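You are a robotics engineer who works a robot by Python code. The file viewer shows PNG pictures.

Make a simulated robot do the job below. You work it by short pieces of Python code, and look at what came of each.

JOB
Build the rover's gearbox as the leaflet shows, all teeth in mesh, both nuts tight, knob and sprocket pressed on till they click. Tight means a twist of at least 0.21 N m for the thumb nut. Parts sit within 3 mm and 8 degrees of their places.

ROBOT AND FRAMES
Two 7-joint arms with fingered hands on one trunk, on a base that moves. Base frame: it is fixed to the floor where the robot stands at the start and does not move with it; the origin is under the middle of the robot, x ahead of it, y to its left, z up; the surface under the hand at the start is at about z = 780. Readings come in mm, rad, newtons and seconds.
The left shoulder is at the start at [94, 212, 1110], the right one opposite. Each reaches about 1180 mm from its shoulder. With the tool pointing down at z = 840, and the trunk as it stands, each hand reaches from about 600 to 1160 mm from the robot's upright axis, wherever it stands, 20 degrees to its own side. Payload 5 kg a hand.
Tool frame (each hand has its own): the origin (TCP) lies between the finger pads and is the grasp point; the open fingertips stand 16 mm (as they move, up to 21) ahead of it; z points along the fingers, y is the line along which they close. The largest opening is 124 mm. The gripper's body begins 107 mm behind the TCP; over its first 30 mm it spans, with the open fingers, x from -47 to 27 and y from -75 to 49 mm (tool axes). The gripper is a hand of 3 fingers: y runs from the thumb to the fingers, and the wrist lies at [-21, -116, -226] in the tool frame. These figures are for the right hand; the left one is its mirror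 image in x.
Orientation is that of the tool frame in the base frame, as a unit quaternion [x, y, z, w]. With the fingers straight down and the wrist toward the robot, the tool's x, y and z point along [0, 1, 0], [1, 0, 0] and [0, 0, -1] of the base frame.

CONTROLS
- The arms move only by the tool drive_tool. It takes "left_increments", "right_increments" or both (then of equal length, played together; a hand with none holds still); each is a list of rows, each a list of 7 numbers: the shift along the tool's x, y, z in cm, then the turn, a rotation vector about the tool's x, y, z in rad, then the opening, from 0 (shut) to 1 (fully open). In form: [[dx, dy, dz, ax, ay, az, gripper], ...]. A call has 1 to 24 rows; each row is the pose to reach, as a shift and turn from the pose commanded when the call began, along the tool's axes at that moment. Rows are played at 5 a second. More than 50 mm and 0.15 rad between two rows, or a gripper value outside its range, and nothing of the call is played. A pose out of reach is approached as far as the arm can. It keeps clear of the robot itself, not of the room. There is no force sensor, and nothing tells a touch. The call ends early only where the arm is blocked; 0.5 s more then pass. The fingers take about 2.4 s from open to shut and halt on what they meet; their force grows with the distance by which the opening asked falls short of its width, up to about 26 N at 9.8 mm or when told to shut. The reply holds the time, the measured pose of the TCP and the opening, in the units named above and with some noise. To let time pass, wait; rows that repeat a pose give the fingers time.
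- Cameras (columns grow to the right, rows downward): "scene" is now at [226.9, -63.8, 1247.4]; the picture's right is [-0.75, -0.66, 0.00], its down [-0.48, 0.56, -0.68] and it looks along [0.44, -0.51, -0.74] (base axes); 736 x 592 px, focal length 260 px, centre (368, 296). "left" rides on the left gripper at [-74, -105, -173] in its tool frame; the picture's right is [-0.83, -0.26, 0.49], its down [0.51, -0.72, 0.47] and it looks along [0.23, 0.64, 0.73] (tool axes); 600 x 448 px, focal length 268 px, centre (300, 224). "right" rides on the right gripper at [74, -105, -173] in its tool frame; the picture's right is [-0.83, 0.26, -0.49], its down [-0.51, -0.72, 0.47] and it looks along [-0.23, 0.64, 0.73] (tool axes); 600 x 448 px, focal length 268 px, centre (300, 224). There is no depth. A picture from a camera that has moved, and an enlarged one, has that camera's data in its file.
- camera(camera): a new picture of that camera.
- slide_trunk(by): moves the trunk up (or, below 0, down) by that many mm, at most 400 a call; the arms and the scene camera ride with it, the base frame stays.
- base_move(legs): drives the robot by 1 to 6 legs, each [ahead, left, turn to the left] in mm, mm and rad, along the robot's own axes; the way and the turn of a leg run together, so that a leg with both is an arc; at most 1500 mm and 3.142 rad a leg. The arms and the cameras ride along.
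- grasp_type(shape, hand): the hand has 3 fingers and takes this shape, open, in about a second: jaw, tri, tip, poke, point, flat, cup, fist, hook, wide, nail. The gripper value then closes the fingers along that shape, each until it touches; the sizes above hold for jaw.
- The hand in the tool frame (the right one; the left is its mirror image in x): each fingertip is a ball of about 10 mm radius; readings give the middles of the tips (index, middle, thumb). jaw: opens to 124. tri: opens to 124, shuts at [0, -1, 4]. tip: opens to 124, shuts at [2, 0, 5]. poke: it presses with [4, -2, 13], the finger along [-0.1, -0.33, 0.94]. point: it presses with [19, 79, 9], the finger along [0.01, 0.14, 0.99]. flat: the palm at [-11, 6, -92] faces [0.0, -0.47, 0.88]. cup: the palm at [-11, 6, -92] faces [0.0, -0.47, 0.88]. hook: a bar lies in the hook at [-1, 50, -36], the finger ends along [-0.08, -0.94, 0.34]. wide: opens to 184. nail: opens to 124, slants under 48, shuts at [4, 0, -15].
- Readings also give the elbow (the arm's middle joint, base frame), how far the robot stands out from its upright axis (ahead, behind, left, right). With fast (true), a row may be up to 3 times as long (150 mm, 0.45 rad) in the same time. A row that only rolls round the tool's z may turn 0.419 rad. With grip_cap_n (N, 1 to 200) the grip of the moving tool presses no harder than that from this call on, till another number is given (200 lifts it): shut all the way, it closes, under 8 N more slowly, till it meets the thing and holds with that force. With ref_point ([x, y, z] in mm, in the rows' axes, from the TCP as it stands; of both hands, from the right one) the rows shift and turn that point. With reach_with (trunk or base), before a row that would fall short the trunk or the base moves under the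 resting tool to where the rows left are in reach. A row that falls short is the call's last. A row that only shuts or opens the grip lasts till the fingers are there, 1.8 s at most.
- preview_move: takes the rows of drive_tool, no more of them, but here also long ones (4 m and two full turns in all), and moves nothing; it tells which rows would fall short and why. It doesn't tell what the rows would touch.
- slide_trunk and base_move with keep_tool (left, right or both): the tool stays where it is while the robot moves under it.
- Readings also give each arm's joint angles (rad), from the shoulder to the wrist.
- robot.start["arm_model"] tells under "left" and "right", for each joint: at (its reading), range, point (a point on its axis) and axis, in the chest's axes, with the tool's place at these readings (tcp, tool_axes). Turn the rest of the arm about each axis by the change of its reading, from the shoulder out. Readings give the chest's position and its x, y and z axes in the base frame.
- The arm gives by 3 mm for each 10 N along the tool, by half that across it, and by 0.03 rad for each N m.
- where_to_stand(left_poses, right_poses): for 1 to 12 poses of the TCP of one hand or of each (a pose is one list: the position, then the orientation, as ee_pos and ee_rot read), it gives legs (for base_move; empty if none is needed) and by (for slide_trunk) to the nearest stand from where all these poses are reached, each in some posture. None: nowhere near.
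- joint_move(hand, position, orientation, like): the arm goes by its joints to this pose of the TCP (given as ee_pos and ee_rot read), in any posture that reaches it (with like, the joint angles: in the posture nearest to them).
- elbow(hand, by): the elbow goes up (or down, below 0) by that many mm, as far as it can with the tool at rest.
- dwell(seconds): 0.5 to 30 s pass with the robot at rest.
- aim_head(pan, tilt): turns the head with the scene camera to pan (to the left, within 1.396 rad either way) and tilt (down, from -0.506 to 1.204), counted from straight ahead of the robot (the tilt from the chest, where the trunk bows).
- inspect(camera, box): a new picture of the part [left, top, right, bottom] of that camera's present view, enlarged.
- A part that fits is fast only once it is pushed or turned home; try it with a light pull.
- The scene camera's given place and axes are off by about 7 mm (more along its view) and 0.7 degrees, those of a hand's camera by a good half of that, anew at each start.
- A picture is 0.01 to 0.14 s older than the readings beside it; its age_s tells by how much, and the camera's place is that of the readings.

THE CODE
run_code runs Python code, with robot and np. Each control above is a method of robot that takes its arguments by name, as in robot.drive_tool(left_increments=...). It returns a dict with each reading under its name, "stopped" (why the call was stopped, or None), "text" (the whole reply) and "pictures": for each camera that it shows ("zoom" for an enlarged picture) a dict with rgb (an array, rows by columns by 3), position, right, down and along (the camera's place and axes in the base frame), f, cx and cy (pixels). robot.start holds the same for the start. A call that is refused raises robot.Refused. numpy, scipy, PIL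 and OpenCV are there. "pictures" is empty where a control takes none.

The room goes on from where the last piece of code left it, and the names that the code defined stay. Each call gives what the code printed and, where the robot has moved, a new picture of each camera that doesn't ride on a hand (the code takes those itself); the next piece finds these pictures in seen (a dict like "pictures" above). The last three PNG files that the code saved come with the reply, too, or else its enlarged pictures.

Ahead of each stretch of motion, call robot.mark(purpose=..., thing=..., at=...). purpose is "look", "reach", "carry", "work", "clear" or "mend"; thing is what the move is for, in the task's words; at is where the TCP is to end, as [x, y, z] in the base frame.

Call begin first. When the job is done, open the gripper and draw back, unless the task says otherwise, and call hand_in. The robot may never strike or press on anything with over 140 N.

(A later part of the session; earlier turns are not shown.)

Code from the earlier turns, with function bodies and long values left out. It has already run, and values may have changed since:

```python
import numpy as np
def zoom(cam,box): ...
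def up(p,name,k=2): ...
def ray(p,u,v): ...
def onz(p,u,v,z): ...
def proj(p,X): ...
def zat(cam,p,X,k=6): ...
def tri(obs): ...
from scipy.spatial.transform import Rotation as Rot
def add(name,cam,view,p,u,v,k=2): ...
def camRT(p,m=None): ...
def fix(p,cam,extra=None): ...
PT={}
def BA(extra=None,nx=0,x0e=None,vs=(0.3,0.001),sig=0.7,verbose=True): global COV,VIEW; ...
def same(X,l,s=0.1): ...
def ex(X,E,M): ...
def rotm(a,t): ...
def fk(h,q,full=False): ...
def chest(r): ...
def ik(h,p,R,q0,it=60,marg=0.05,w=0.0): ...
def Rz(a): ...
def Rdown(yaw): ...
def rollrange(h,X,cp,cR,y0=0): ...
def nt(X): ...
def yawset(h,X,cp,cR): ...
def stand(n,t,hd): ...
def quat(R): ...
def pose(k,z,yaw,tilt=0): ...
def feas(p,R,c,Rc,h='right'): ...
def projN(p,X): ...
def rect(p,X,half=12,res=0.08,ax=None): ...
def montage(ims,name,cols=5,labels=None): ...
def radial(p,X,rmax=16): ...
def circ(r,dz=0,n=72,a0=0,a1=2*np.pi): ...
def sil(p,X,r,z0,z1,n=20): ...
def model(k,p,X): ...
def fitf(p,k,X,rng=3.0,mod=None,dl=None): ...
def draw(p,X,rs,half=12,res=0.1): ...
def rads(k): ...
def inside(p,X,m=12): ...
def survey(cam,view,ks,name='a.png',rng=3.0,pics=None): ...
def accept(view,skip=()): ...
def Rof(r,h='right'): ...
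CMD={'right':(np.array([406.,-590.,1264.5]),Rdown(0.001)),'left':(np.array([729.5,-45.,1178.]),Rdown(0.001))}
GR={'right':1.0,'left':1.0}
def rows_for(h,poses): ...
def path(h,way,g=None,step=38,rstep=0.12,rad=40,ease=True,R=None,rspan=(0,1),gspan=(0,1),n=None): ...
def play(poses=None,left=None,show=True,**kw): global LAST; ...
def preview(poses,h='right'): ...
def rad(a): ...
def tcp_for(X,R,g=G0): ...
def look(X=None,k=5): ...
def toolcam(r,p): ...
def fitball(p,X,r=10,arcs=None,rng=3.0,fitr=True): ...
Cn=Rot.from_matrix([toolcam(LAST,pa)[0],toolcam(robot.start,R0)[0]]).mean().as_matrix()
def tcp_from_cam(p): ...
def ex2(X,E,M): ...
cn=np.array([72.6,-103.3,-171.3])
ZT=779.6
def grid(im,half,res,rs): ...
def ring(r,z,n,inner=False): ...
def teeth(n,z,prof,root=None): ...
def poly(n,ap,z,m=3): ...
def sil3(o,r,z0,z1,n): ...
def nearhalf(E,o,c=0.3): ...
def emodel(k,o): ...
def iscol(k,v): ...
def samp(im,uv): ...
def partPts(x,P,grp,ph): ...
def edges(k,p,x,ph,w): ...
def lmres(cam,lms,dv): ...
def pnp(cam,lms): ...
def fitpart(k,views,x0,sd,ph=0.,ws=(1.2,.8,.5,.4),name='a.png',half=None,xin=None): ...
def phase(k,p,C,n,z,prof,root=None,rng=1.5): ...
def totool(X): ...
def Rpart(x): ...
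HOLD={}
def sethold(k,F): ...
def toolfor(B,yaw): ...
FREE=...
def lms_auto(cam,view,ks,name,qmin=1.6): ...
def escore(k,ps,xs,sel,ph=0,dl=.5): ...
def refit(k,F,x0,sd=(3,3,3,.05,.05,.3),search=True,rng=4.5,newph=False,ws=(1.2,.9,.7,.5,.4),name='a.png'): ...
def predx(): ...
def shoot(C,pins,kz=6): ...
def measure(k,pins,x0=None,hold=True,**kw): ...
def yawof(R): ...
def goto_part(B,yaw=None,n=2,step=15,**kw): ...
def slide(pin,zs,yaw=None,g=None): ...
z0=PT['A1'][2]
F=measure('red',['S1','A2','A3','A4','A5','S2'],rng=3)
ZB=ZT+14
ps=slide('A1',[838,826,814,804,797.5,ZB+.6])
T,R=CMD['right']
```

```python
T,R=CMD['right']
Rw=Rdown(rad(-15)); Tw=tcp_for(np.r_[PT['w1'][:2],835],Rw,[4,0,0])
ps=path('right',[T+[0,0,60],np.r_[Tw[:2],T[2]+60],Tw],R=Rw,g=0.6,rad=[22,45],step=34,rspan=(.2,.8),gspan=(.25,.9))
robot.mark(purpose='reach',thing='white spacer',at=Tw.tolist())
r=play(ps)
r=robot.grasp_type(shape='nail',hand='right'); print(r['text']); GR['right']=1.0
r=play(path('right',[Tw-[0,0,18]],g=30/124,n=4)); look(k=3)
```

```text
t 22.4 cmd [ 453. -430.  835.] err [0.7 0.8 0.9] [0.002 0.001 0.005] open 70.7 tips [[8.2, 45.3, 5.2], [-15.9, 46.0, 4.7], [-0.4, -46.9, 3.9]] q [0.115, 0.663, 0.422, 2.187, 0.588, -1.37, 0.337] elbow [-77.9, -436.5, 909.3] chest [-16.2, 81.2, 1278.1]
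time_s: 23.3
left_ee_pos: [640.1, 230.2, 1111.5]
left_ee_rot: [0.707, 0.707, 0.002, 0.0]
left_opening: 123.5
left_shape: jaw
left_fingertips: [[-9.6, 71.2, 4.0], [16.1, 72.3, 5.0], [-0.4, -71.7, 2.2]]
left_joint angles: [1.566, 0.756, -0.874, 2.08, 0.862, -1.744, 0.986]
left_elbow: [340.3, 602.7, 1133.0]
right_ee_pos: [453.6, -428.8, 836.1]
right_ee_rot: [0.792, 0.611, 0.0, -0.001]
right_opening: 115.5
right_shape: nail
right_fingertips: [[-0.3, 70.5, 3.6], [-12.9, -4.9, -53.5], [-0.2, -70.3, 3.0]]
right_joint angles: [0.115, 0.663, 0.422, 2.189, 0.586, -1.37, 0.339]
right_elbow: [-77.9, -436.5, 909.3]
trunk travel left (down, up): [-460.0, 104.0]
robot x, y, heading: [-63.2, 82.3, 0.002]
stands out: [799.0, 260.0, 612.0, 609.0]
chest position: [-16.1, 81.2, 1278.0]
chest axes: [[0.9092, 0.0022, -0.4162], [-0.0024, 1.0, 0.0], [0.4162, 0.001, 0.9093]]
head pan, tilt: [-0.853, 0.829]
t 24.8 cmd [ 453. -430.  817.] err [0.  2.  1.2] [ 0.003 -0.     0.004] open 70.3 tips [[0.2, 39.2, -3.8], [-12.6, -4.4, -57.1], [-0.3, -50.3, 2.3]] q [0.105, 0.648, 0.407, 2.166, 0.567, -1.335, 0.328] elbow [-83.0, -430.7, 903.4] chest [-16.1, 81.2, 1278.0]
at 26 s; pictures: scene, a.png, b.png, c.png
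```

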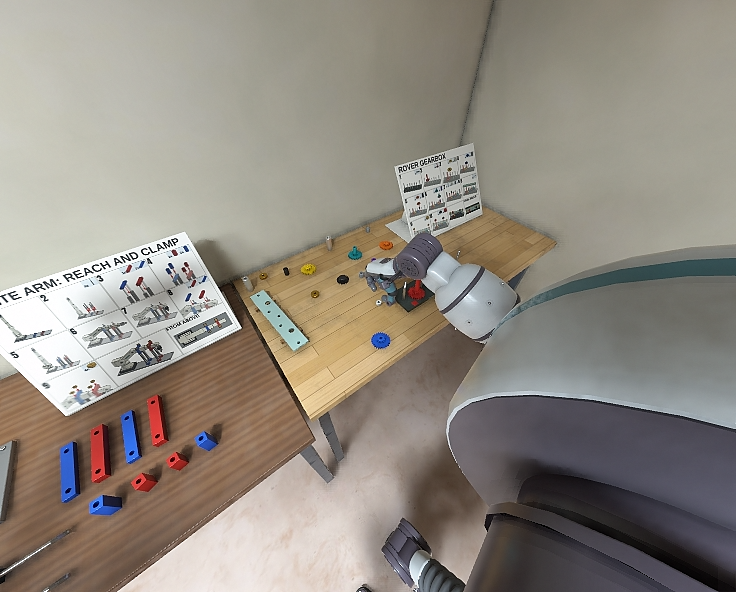

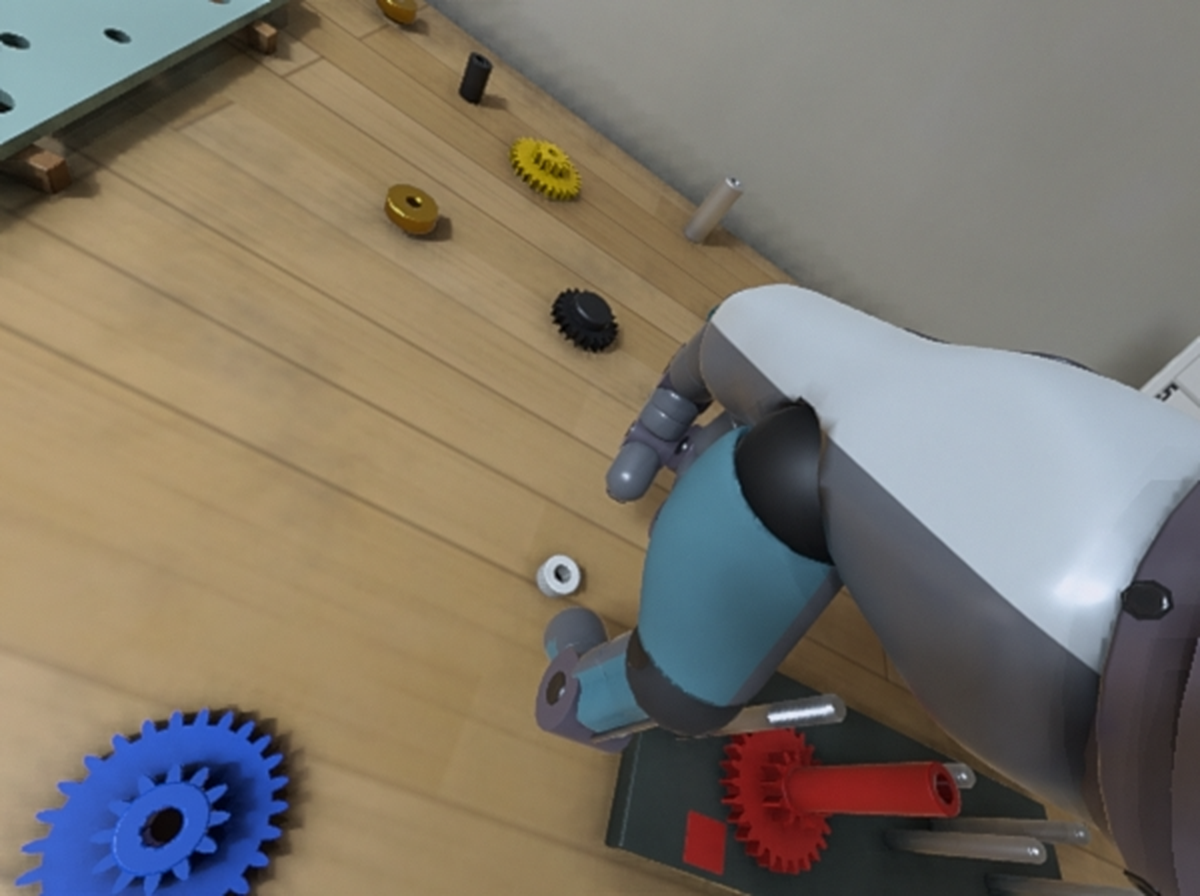

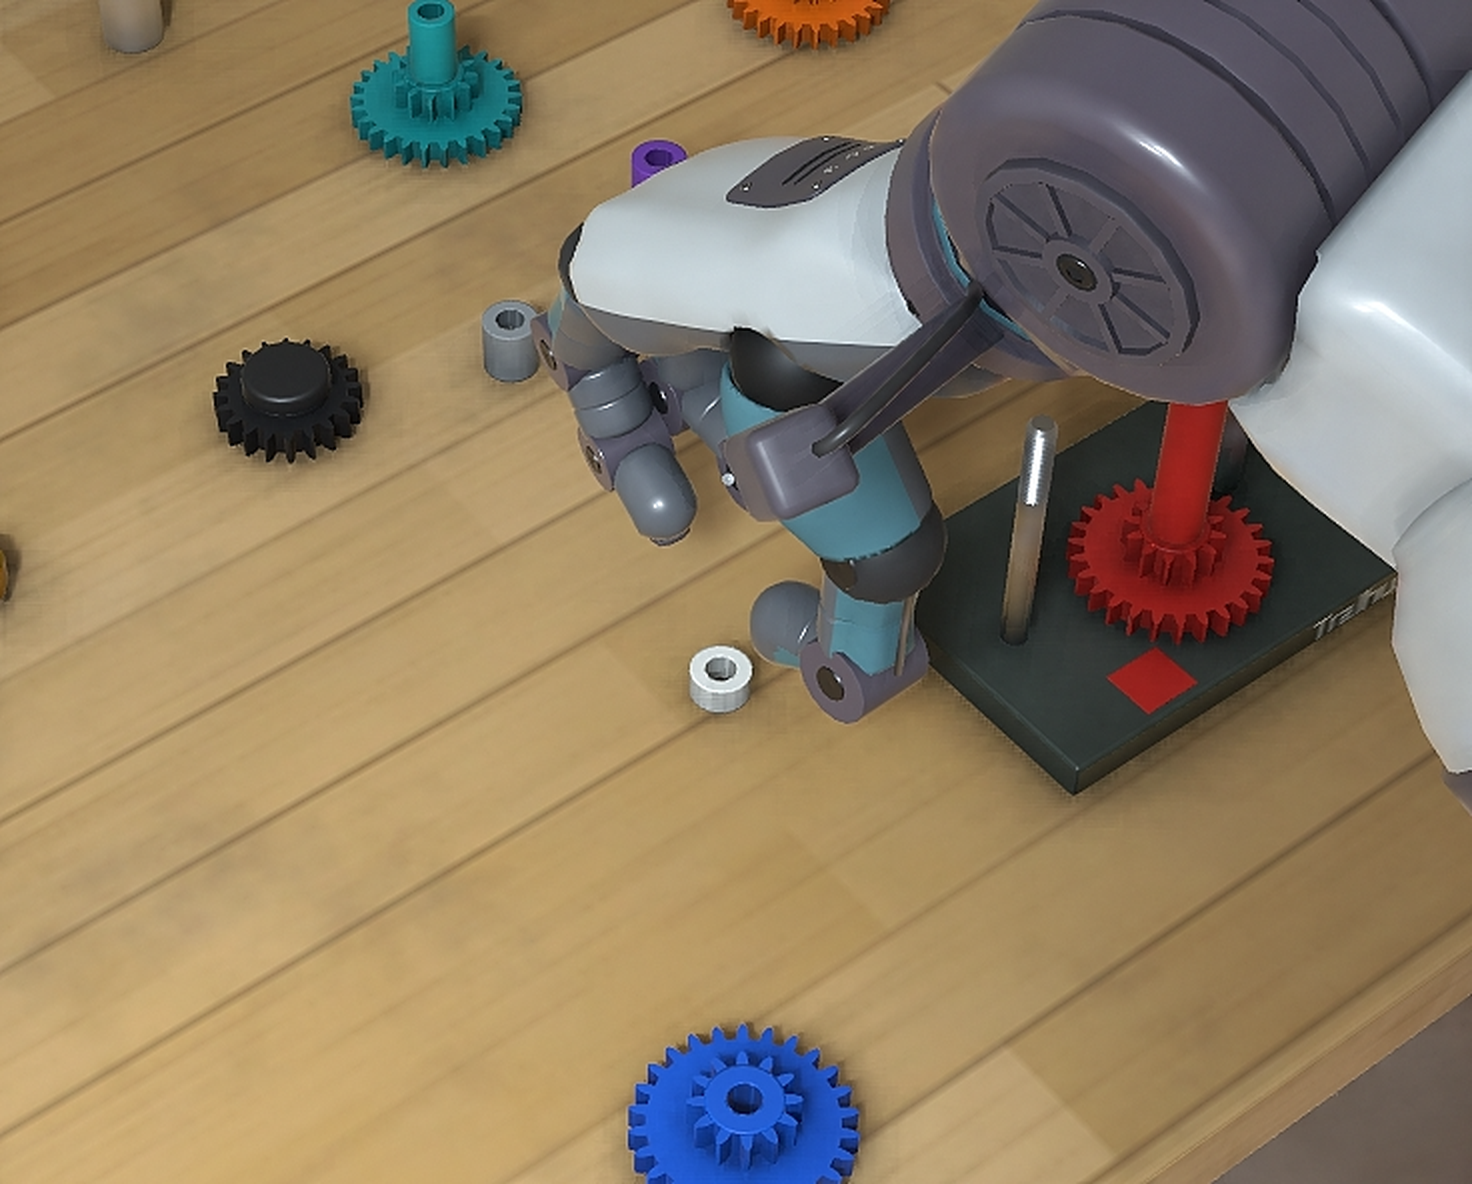

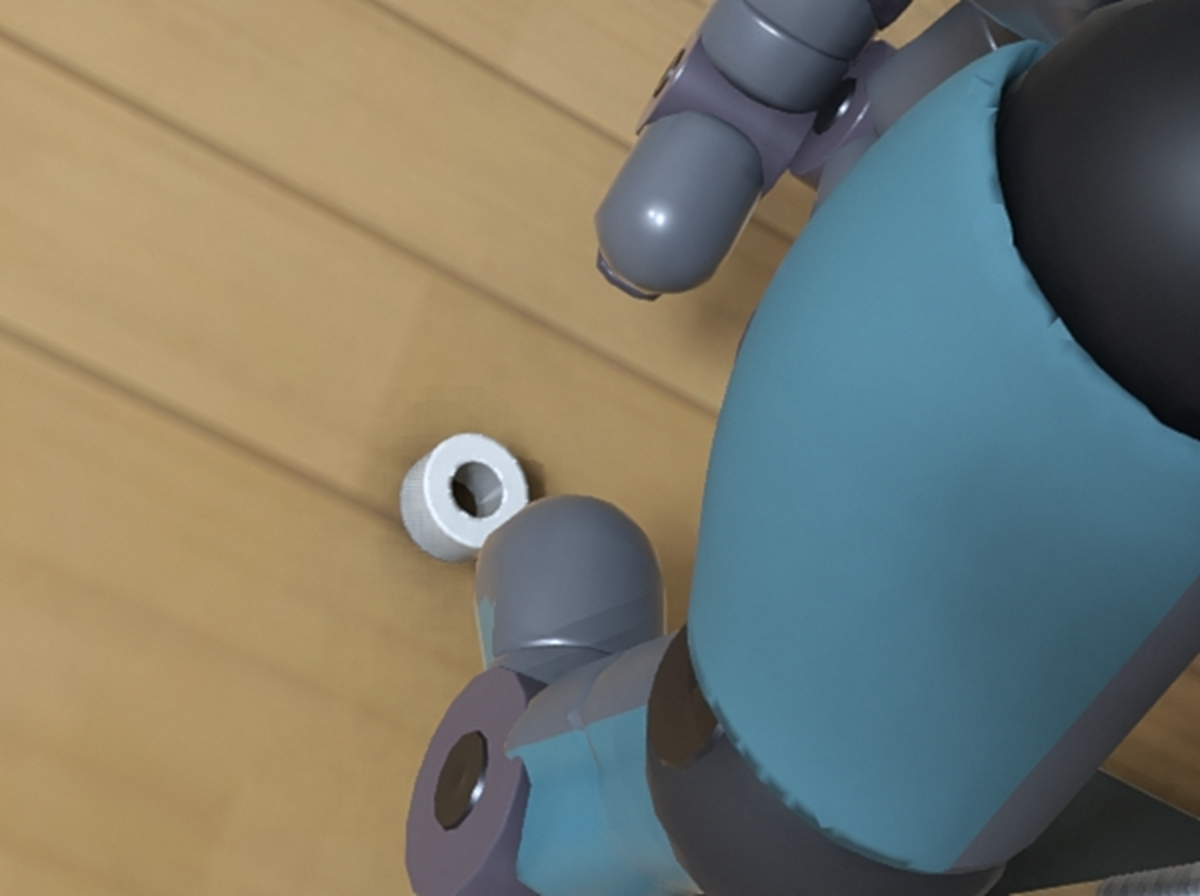

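```python
def tipsnow():
    r=robot.preview_move(right_increments=[[0,0,0,0,0,0,GR['right']]]); k=[k for k in r if 'fingertips' in k][0]; return np.array(r[k])
T,R=CMD['right']; tp=tipsnow(); print(tp,((tp-T)@R).round(1))
S=shoot(T+[0,0,12],['S1']); zr,zs,fr,fs=S['pics']; lr,ls=S['lms']
def truetool(fr,dv):
    Rc,o=camRT(fr,dv); Rt=Rc@Cn.T; return o-Rt@cn,Rt
dv=pnp('right',lr)[0]; Tt,Rt=truetool(fr,dv); print('true-cmd',(Tt-T).round(2),Rot.from_matrix(Rt@R.T).as_rotvec().round(4))
pr,pc=fix(zr,'right',dv),fix(zs,'scene',pnp('scene',ls)[0]); ims=[]
for i,arcs,r0 in [(0,((30,200),(-30,170)),9.4),(2,((170,340),(120,300)),11.2)]:
    ob=[]
    for p,a in zip((pr,pc),arcs):
        Y,c,im=fitball(p,tp[i],r=r0,arcs=a,rng=4); ims.append(im); ob.append((p,*proj(p,Y))); print(i,c)
    X,e=tri(ob); print('ball',i,X.round(1),((X-Tt)@Rt).round(1),e)
montage(ims,'a.png'); up(zs,'b.png'); up(zr,'c.png')
```

```text
[[ 479. -431.  832.]
 [ 447. -440.  875.]
 [ 427. -418.  834.]] [[  5.8  25.4 -15. ]
 [-11.2  -3.2 -58. ]
 [  4.9 -28.2 -17. ]]
lm 8 18 dv [ 0.769  1.355  0.207  0.002 -0.001 -0.   ]
true-cmd [-0.34  1.58  1.83] [0.0025 0.0002 0.0047]
0 [-0.35 -0.05  9.2 ]
0 [0.4 3.  7.8]
ball 0 [ 478.8 -430.8  829.9] [  4.4  25.9 -11.1] [1.4, 1.4]
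2 [ 0.2   0.85 10.7 ]
2 [ 1.1   0.05 10.7 ]
ball 2 [ 425.7 -417.9  835. ] [  3.4 -28.7 -16.1] [0.14, 0.14]
at 26 s; pictures: scene, a.png, b.png, c.png
```

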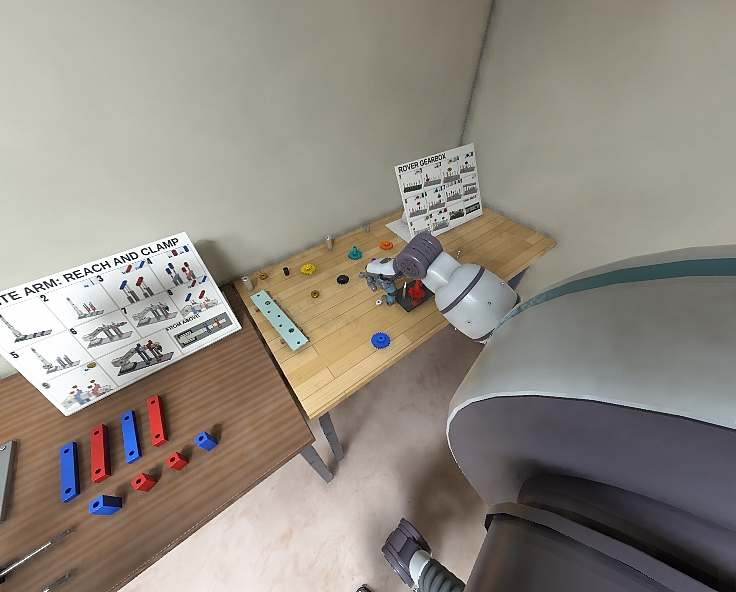

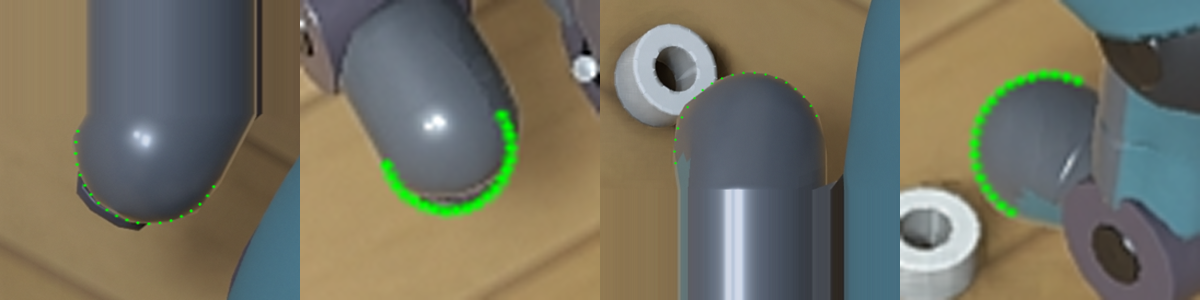

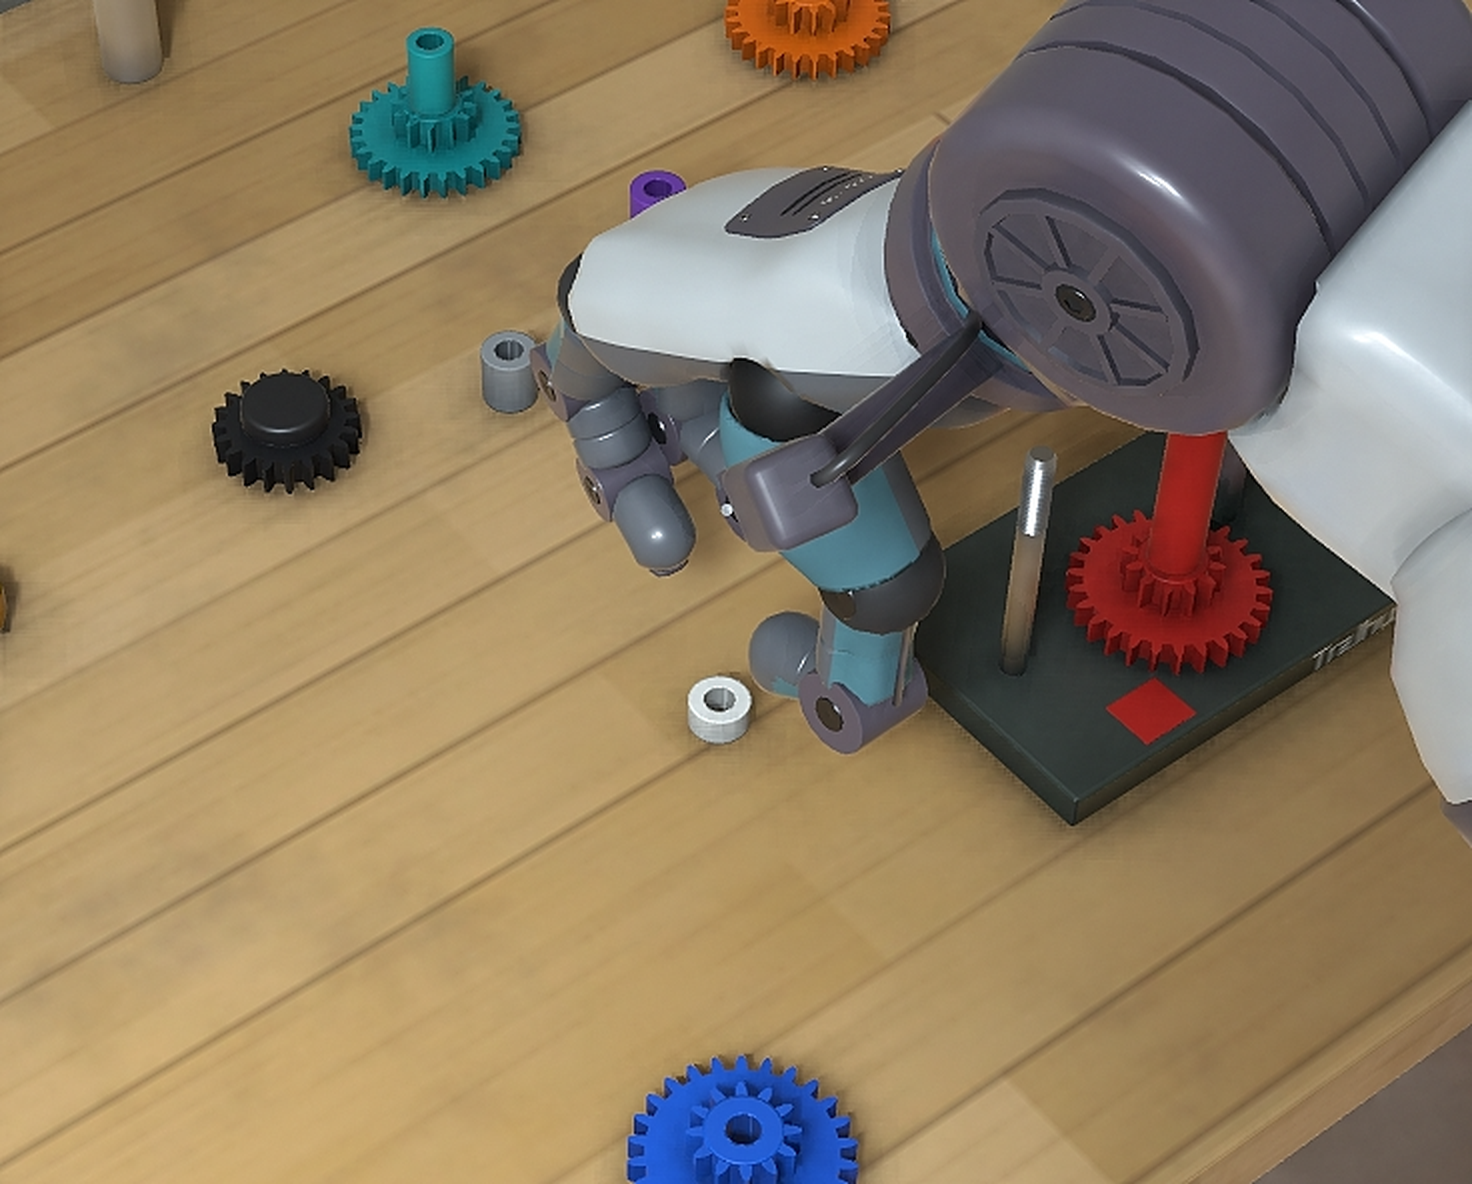

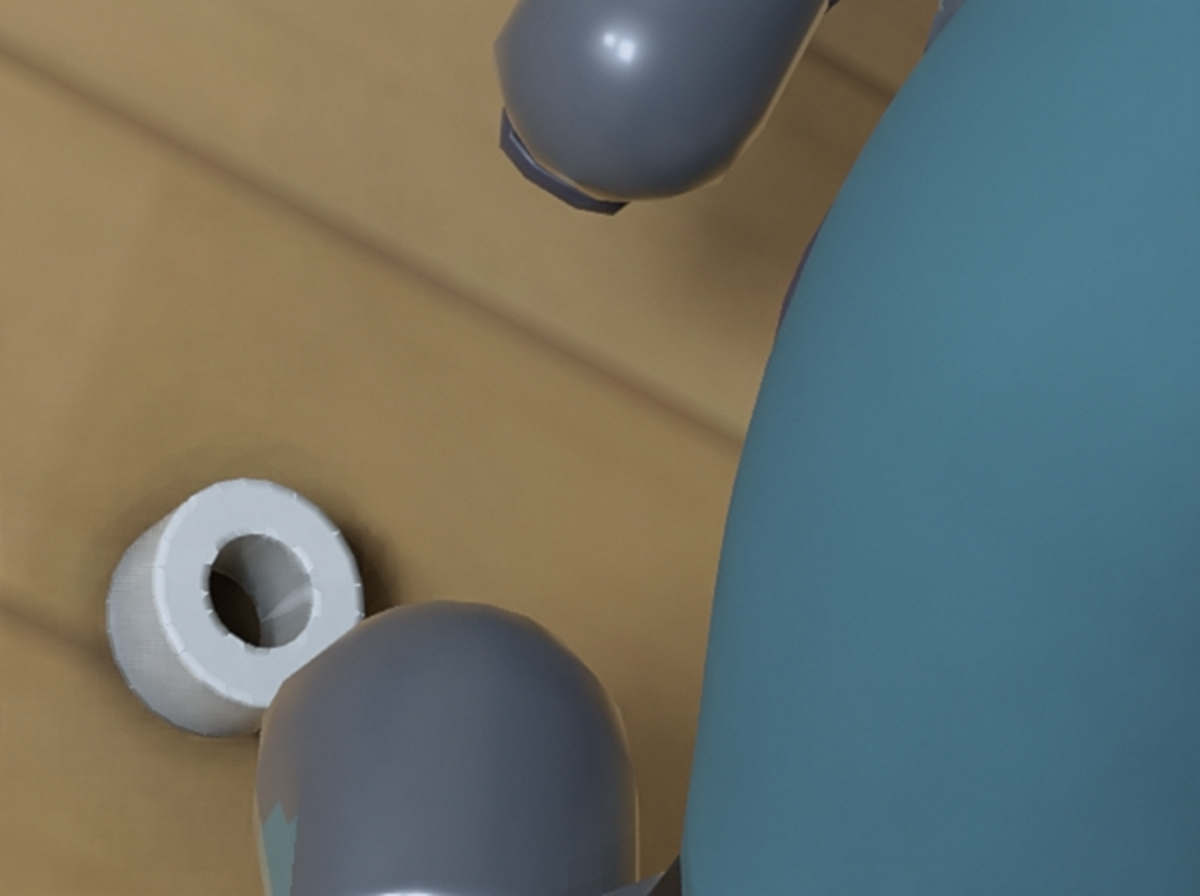

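```python
OFF=Tt-T
Tg=tcp_for(np.r_[PT['w1'][:2],ZT-2.8],Rt,[4,-0.8,0])-OFF
robot.mark(purpose='reach',thing='white spacer',at=Tg.tolist())
ps=path('right',[Tg+[0,0,14],Tg],step=13,rad=8,g=27/124)
r=play(ps)
S=shoot(Tg+[0,0,12],[]); zr,zs,fr,fs=S['pics']; lr,ls=S['lms']; dv=pnp('right',lr)[0]; Tt,Rt=truetool(fr,dv); print('true-cmd',(Tt-Tg).round(2), 'part in tool',((PT['w1']-Tt)@Rt).round(1))
up(zs,'a.png'); up(zr,'c.png')
```

```text
t 26.8 cmd [ 454.1 -431.8  775. ] err [0.4 0.8 1.5] [ 0.003 -0.     0.005] open 28.2 tips [[3.8, 23.9, -15.7], [-12.6, -4.4, -57.1], [3.3, -25.2, -17.1]] q [0.091, 0.614, 0.374, 2.108, 0.531, -1.255, 0.304] elbow [-91.0, -419.2, 896.8] chest [-16.1, 81.2, 1278.0]
lm 5 19 dv [-0.094  1.313  0.556 -0.001 -0.    -0.   ]
true-cmd [-0.29  1.02  2.41] part in tool [  4.5  -1.  -11.2]
at 27 s; pictures: scene, b.png, a.png, c.png
```

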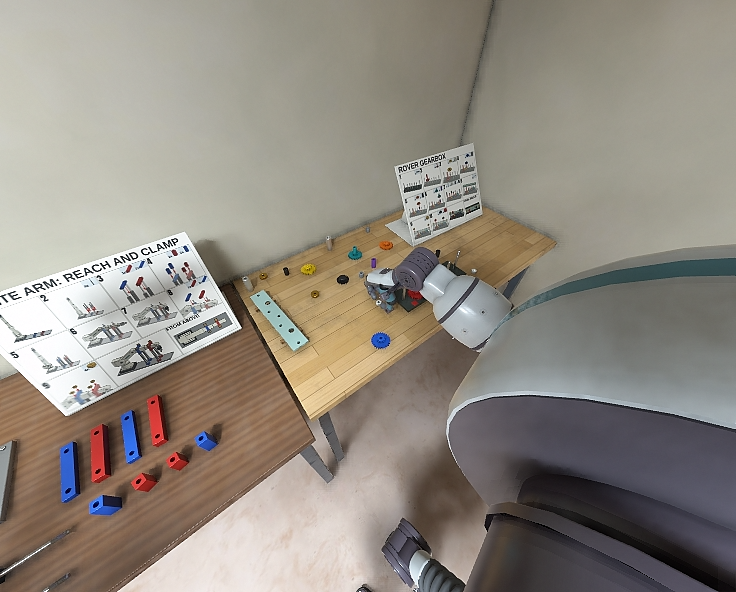

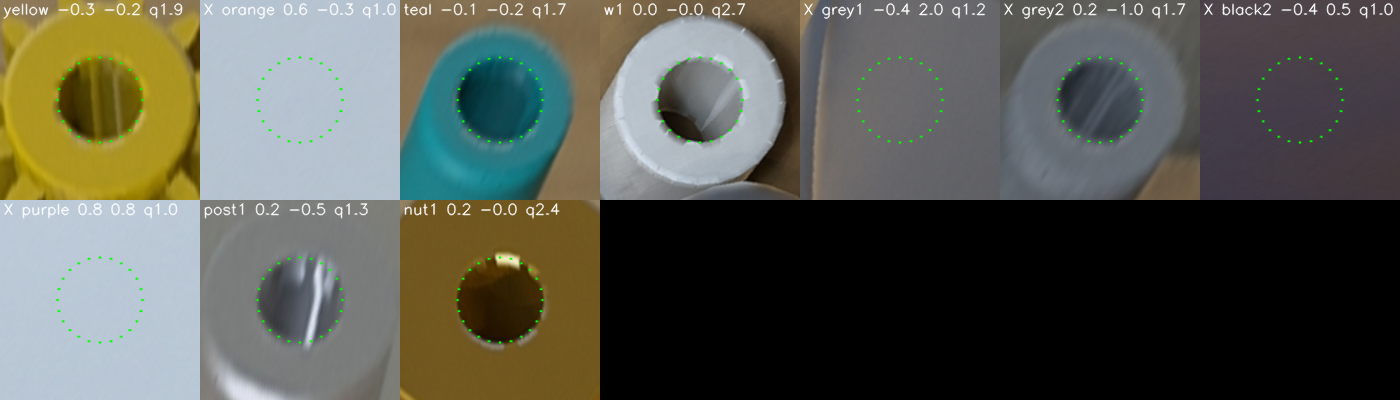

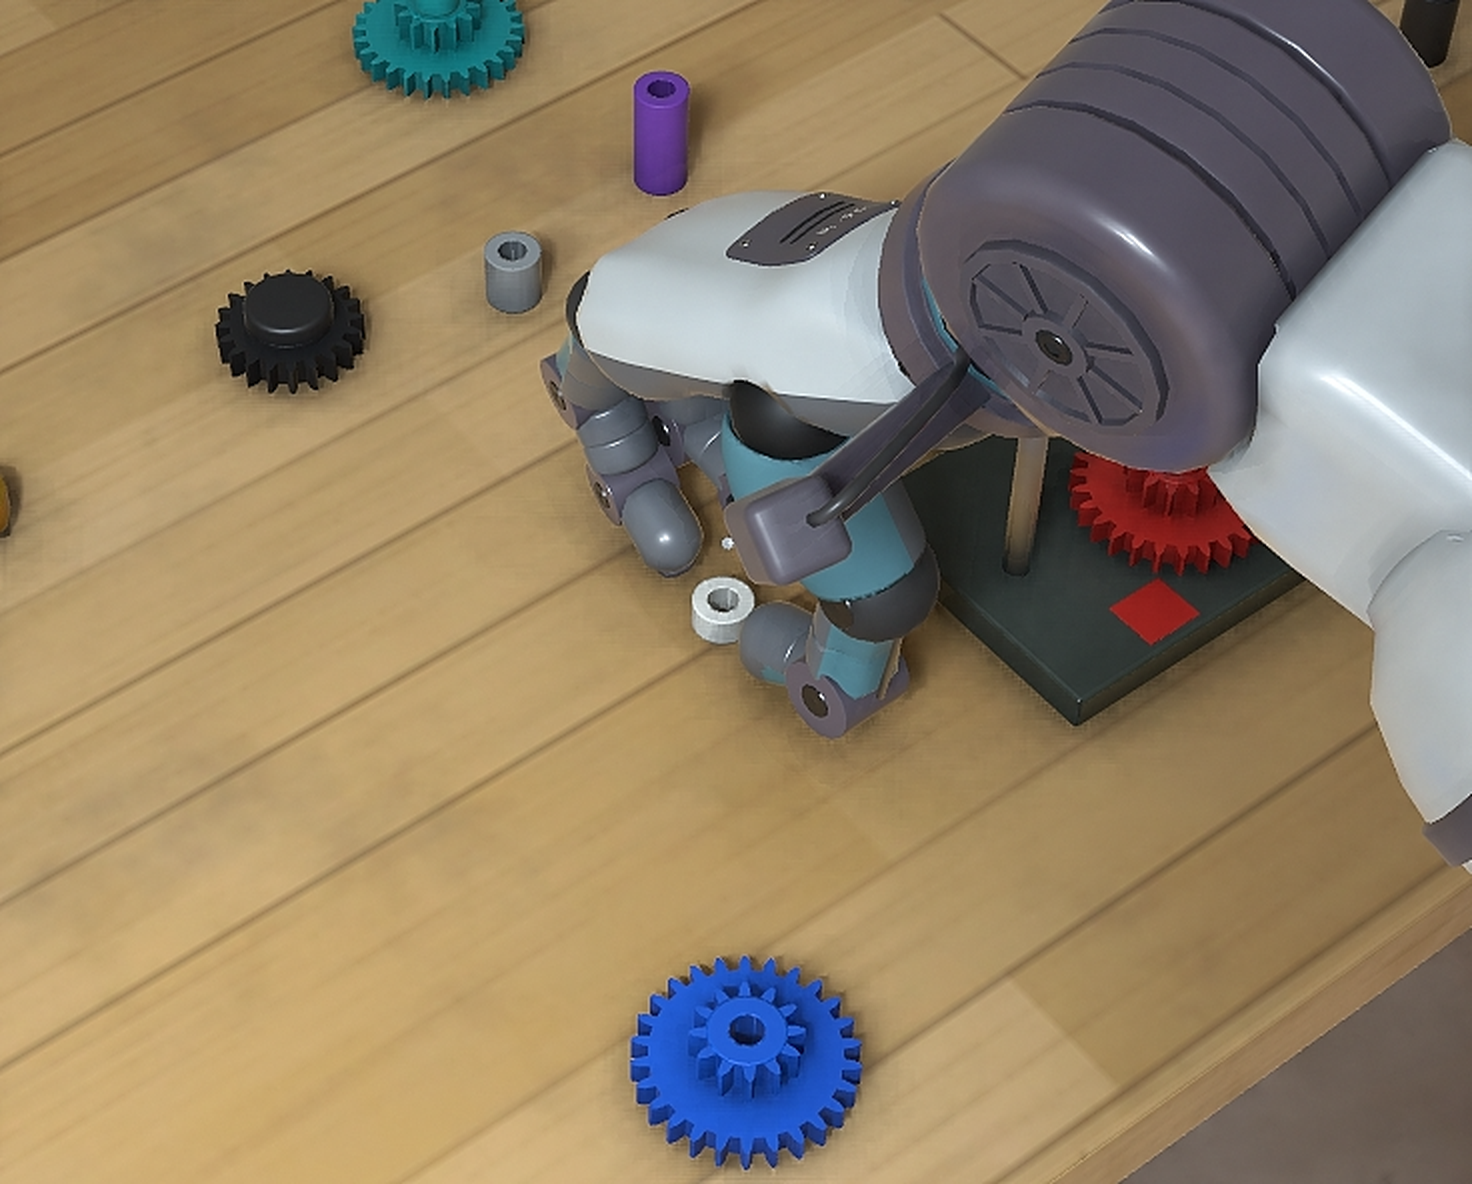

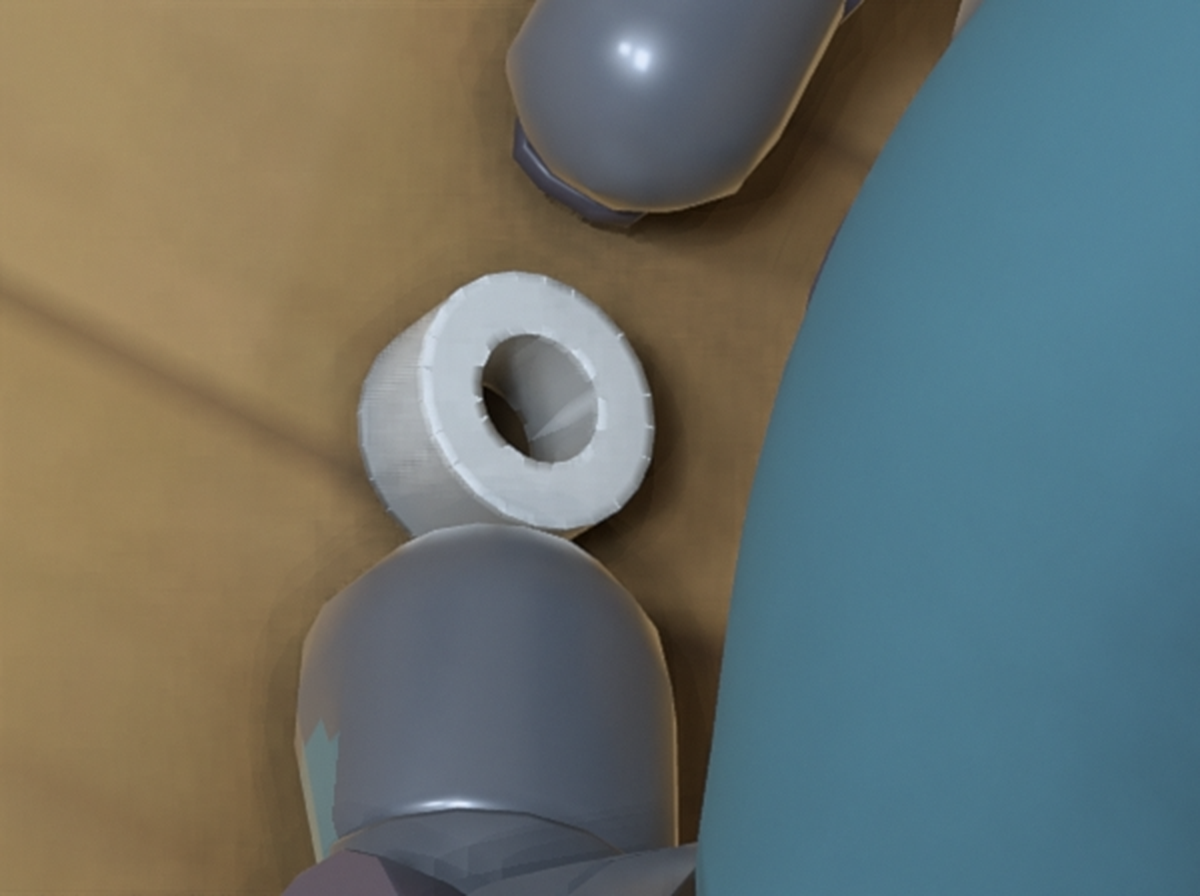

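```python
T,R=CMD['right']; Tg=T+R@[0.8,0,3.2]
r=play([(T+R@[0.5,0,2],R,GR['right']),(Tg,R,GR['right'])])
fr,lr=lms_auto('right','tmp',FREE,None); Tt,Rt=truetool(fr,pnp('right',lr)[0]); print('true-cmd',(Tt-Tg).round(2), 'part in tool',((PT['w1']-Tt)@Rt).round(1))
up(zat('right',fix(fr,'right'),Tg+[0,0,12]),'c.png')
```

```text
t 27.6 cmd [ 454.3 -431.   771.8] err [1.9 1.8 2.8] [ 0.001 -0.002  0.004] open 28.5 tips [[4.8, 22.9, -15.0], [-12.6, -4.4, -57.1], [2.1, -24.2, -16.4]] q [0.091, 0.613, 0.37, 2.105, 0.527, -1.248, 0.302] elbow [-93.2, -416.2, 893.4] chest [-16.4, 81.4, 1278.1]
true-cmd [0.65 0.6  3.28] part in tool [  3.9  -2.  -13.5]
at 28 s; pictures: scene, c.png
```

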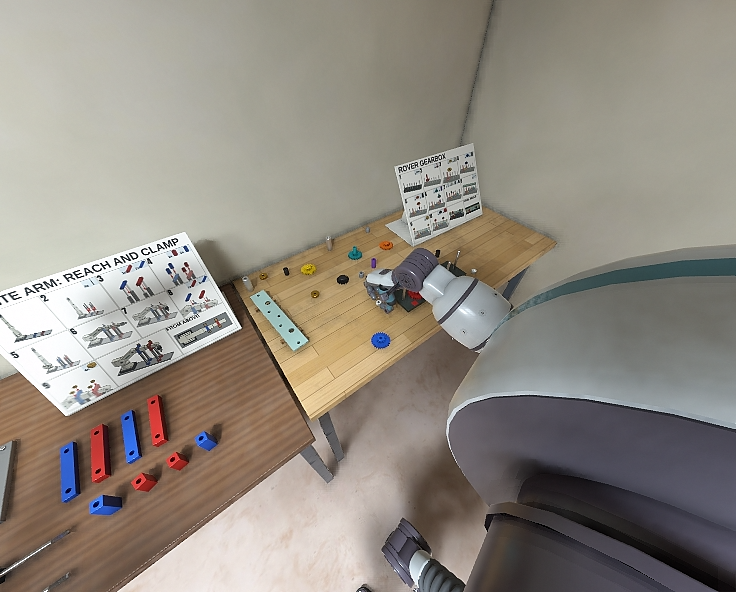

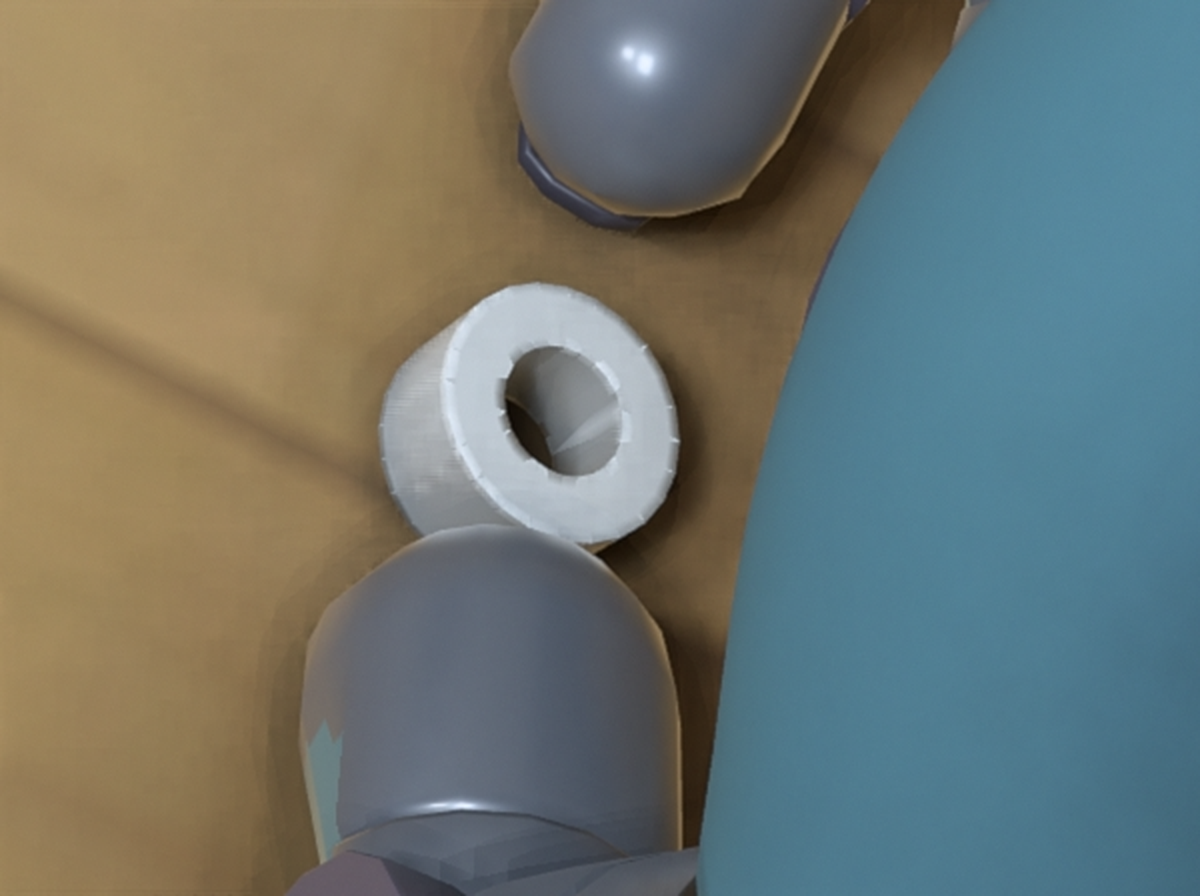

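```python
T,R=CMD['right']
r=play([(T,R,0.0)],grip_cap_n=5)
fr=robot.camera(camera='right')['pictures']['right']; a=zat('right',fix(fr,'right'),T+[0,0,12])
robot.mark(purpose='carry',thing='white spacer',at=(PT['A2']+[0,0,0]).tolist())
r=play([(T+[0,0,z],R,0.0) for z in (4,11,19)])
fr=robot.camera(camera='right')['pictures']['right']; b=zat('right',fix(fr,'right'),T+[0,0,31])
montage([a['rgb'],b['rgb']],'a.png'); up(zat('scene',fix(robot.camera(camera='scene')['pictures']['scene'],'scene'),T+[0,0,30]),'b.png')
```

```text
t 28.7 cmd [ 454.3 -431.   771.8] err [1.2 1.  3.8] [ 0.001 -0.002  0.004] open 10.1 tips [[5.4, 13.5, -14.3], [-12.6, -4.4, -57.1], [2.1, -17.4, -15.9]] q [0.093, 0.613, 0.37, 2.105, 0.527, -1.248, 0.304] elbow [-93.4, -417.0, 895.2] chest [-16.3, 81.5, 1278.1]
t 29.8 cmd [ 454.3 -431.   790.8] err [1.3 1.3 1.1] [ 0.    -0.     0.005] open 7.7 tips [[5.4, 13.5, -14.3], [-13.3, -3.5, -67.6], [3.4, -16.9, -16.4]] q [0.098, 0.628, 0.382, 2.128, 0.545, -1.285, 0.314] elbow [-86.6, -420.7, 899.7] chest [-16.0, 81.2, 1278.0]
at 30 s; pictures: scene, a.png, b.png
```

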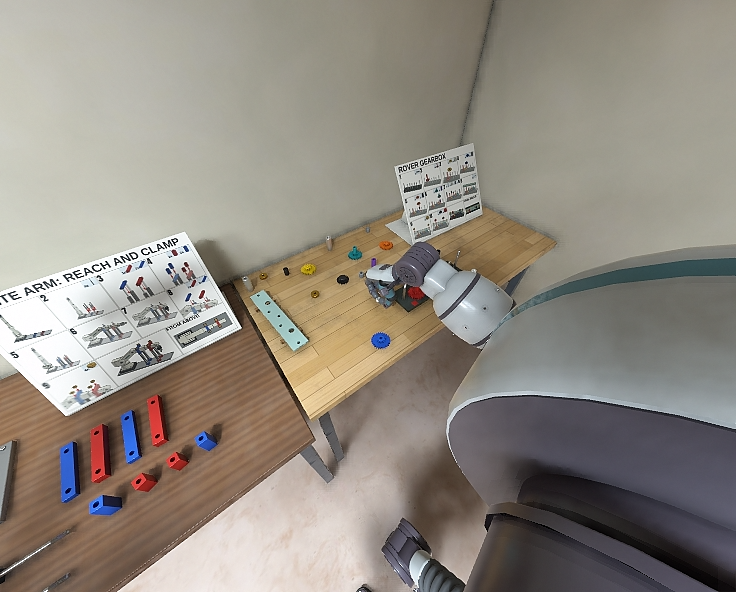

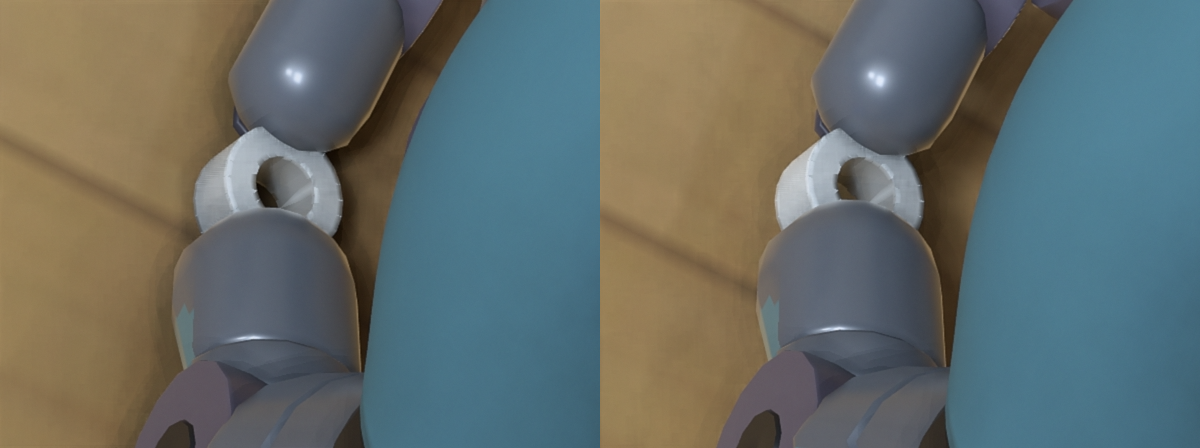

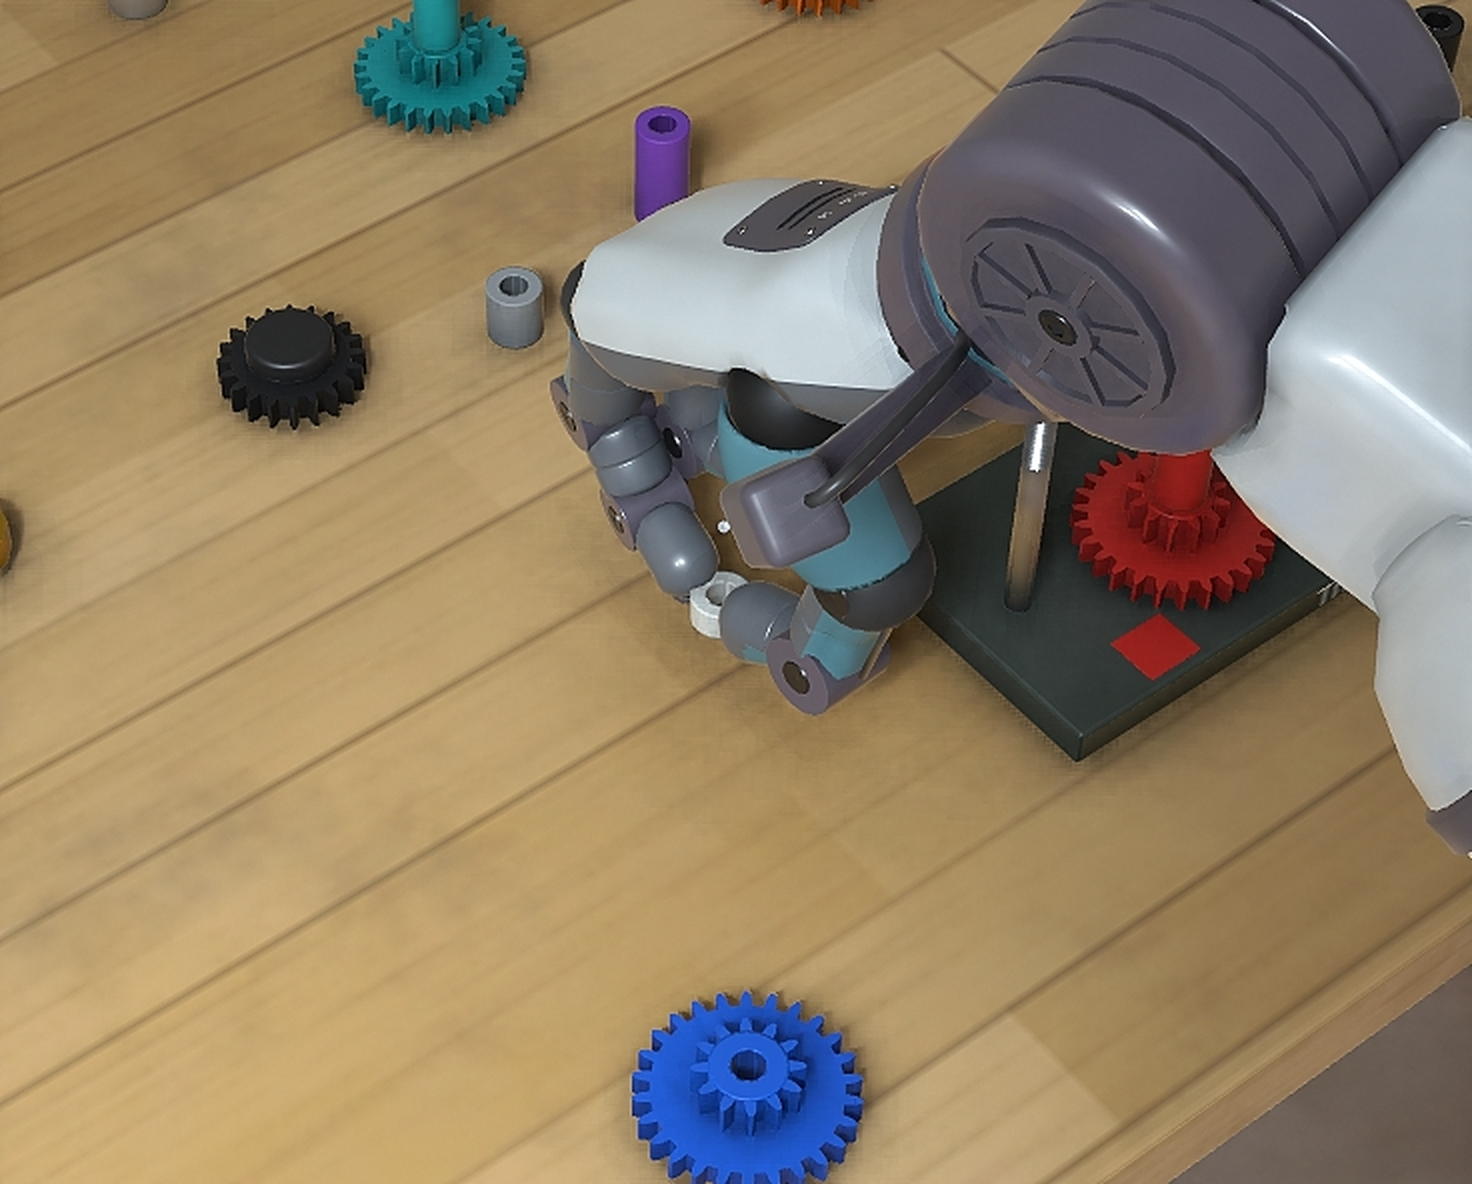

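```python
FREE.remove('w1'); T,R=CMD['right']
HOLD.clear(); HOLD.update(k='w1',p=np.array([4.5,-0.8,-5.5]),R=np.diag([1.,-1,-1]),ph=0.)
B=PT['A2']+[0,0,5]; T2,R2=toolfor(B,rad(5))
ps=path('right',[np.r_[T[:2],T2[2]+34],T2+[0,0,34],T2],R=R2,rad=[45,25],step=30,rspan=(.3,.85)); print(len(ps))
robot.mark(purpose='carry',thing='white spacer',at=T2.tolist())
r=play(ps)
F=measure('w1',['S1','A3','A4','A5','S2'],rng=3,sd=(3,3,2,.08,.08,.01)); print(F['x'][:3]-PT['A2'])
montage([F['pics'][0]['rgb'],F['pics'][1]['rgb']],'c.png')
```

```text
12
t 32.7 cmd [ 387.9 -572.6  858.2] err [0.6 0.9 0.4] [-0.001 -0.001 -0.001] open 7.6 tips [[5.4, 13.5, -14.3], [-13.3, -3.5, -67.6], [3.4, -16.9, -16.4]] q [-0.052, 0.744, 0.782, 1.957, 1.124, -1.292, -0.319] elbow [-129.5, -472.5, 957.4] chest [-15.3, 80.5, 1274.7]
lm 12 18 dv [ 0.319  1.179  1.309  0.    -0.001  0.   ]
w1 pos [ 386.55 -567.78  862.9 ] tilt deg [-0.61  3.03] phase [95.  0.] sd [0.22 0.18 0.25] [0.53 0.95] n [59, 77]
in tool [ 4.87 -0.9  -4.71] axis [ 0.006  0.054 -0.999]
[-0.13152023  0.36294613  4.20504366]
at 33 s; pictures: scene, b.png, a.png, c.png
```

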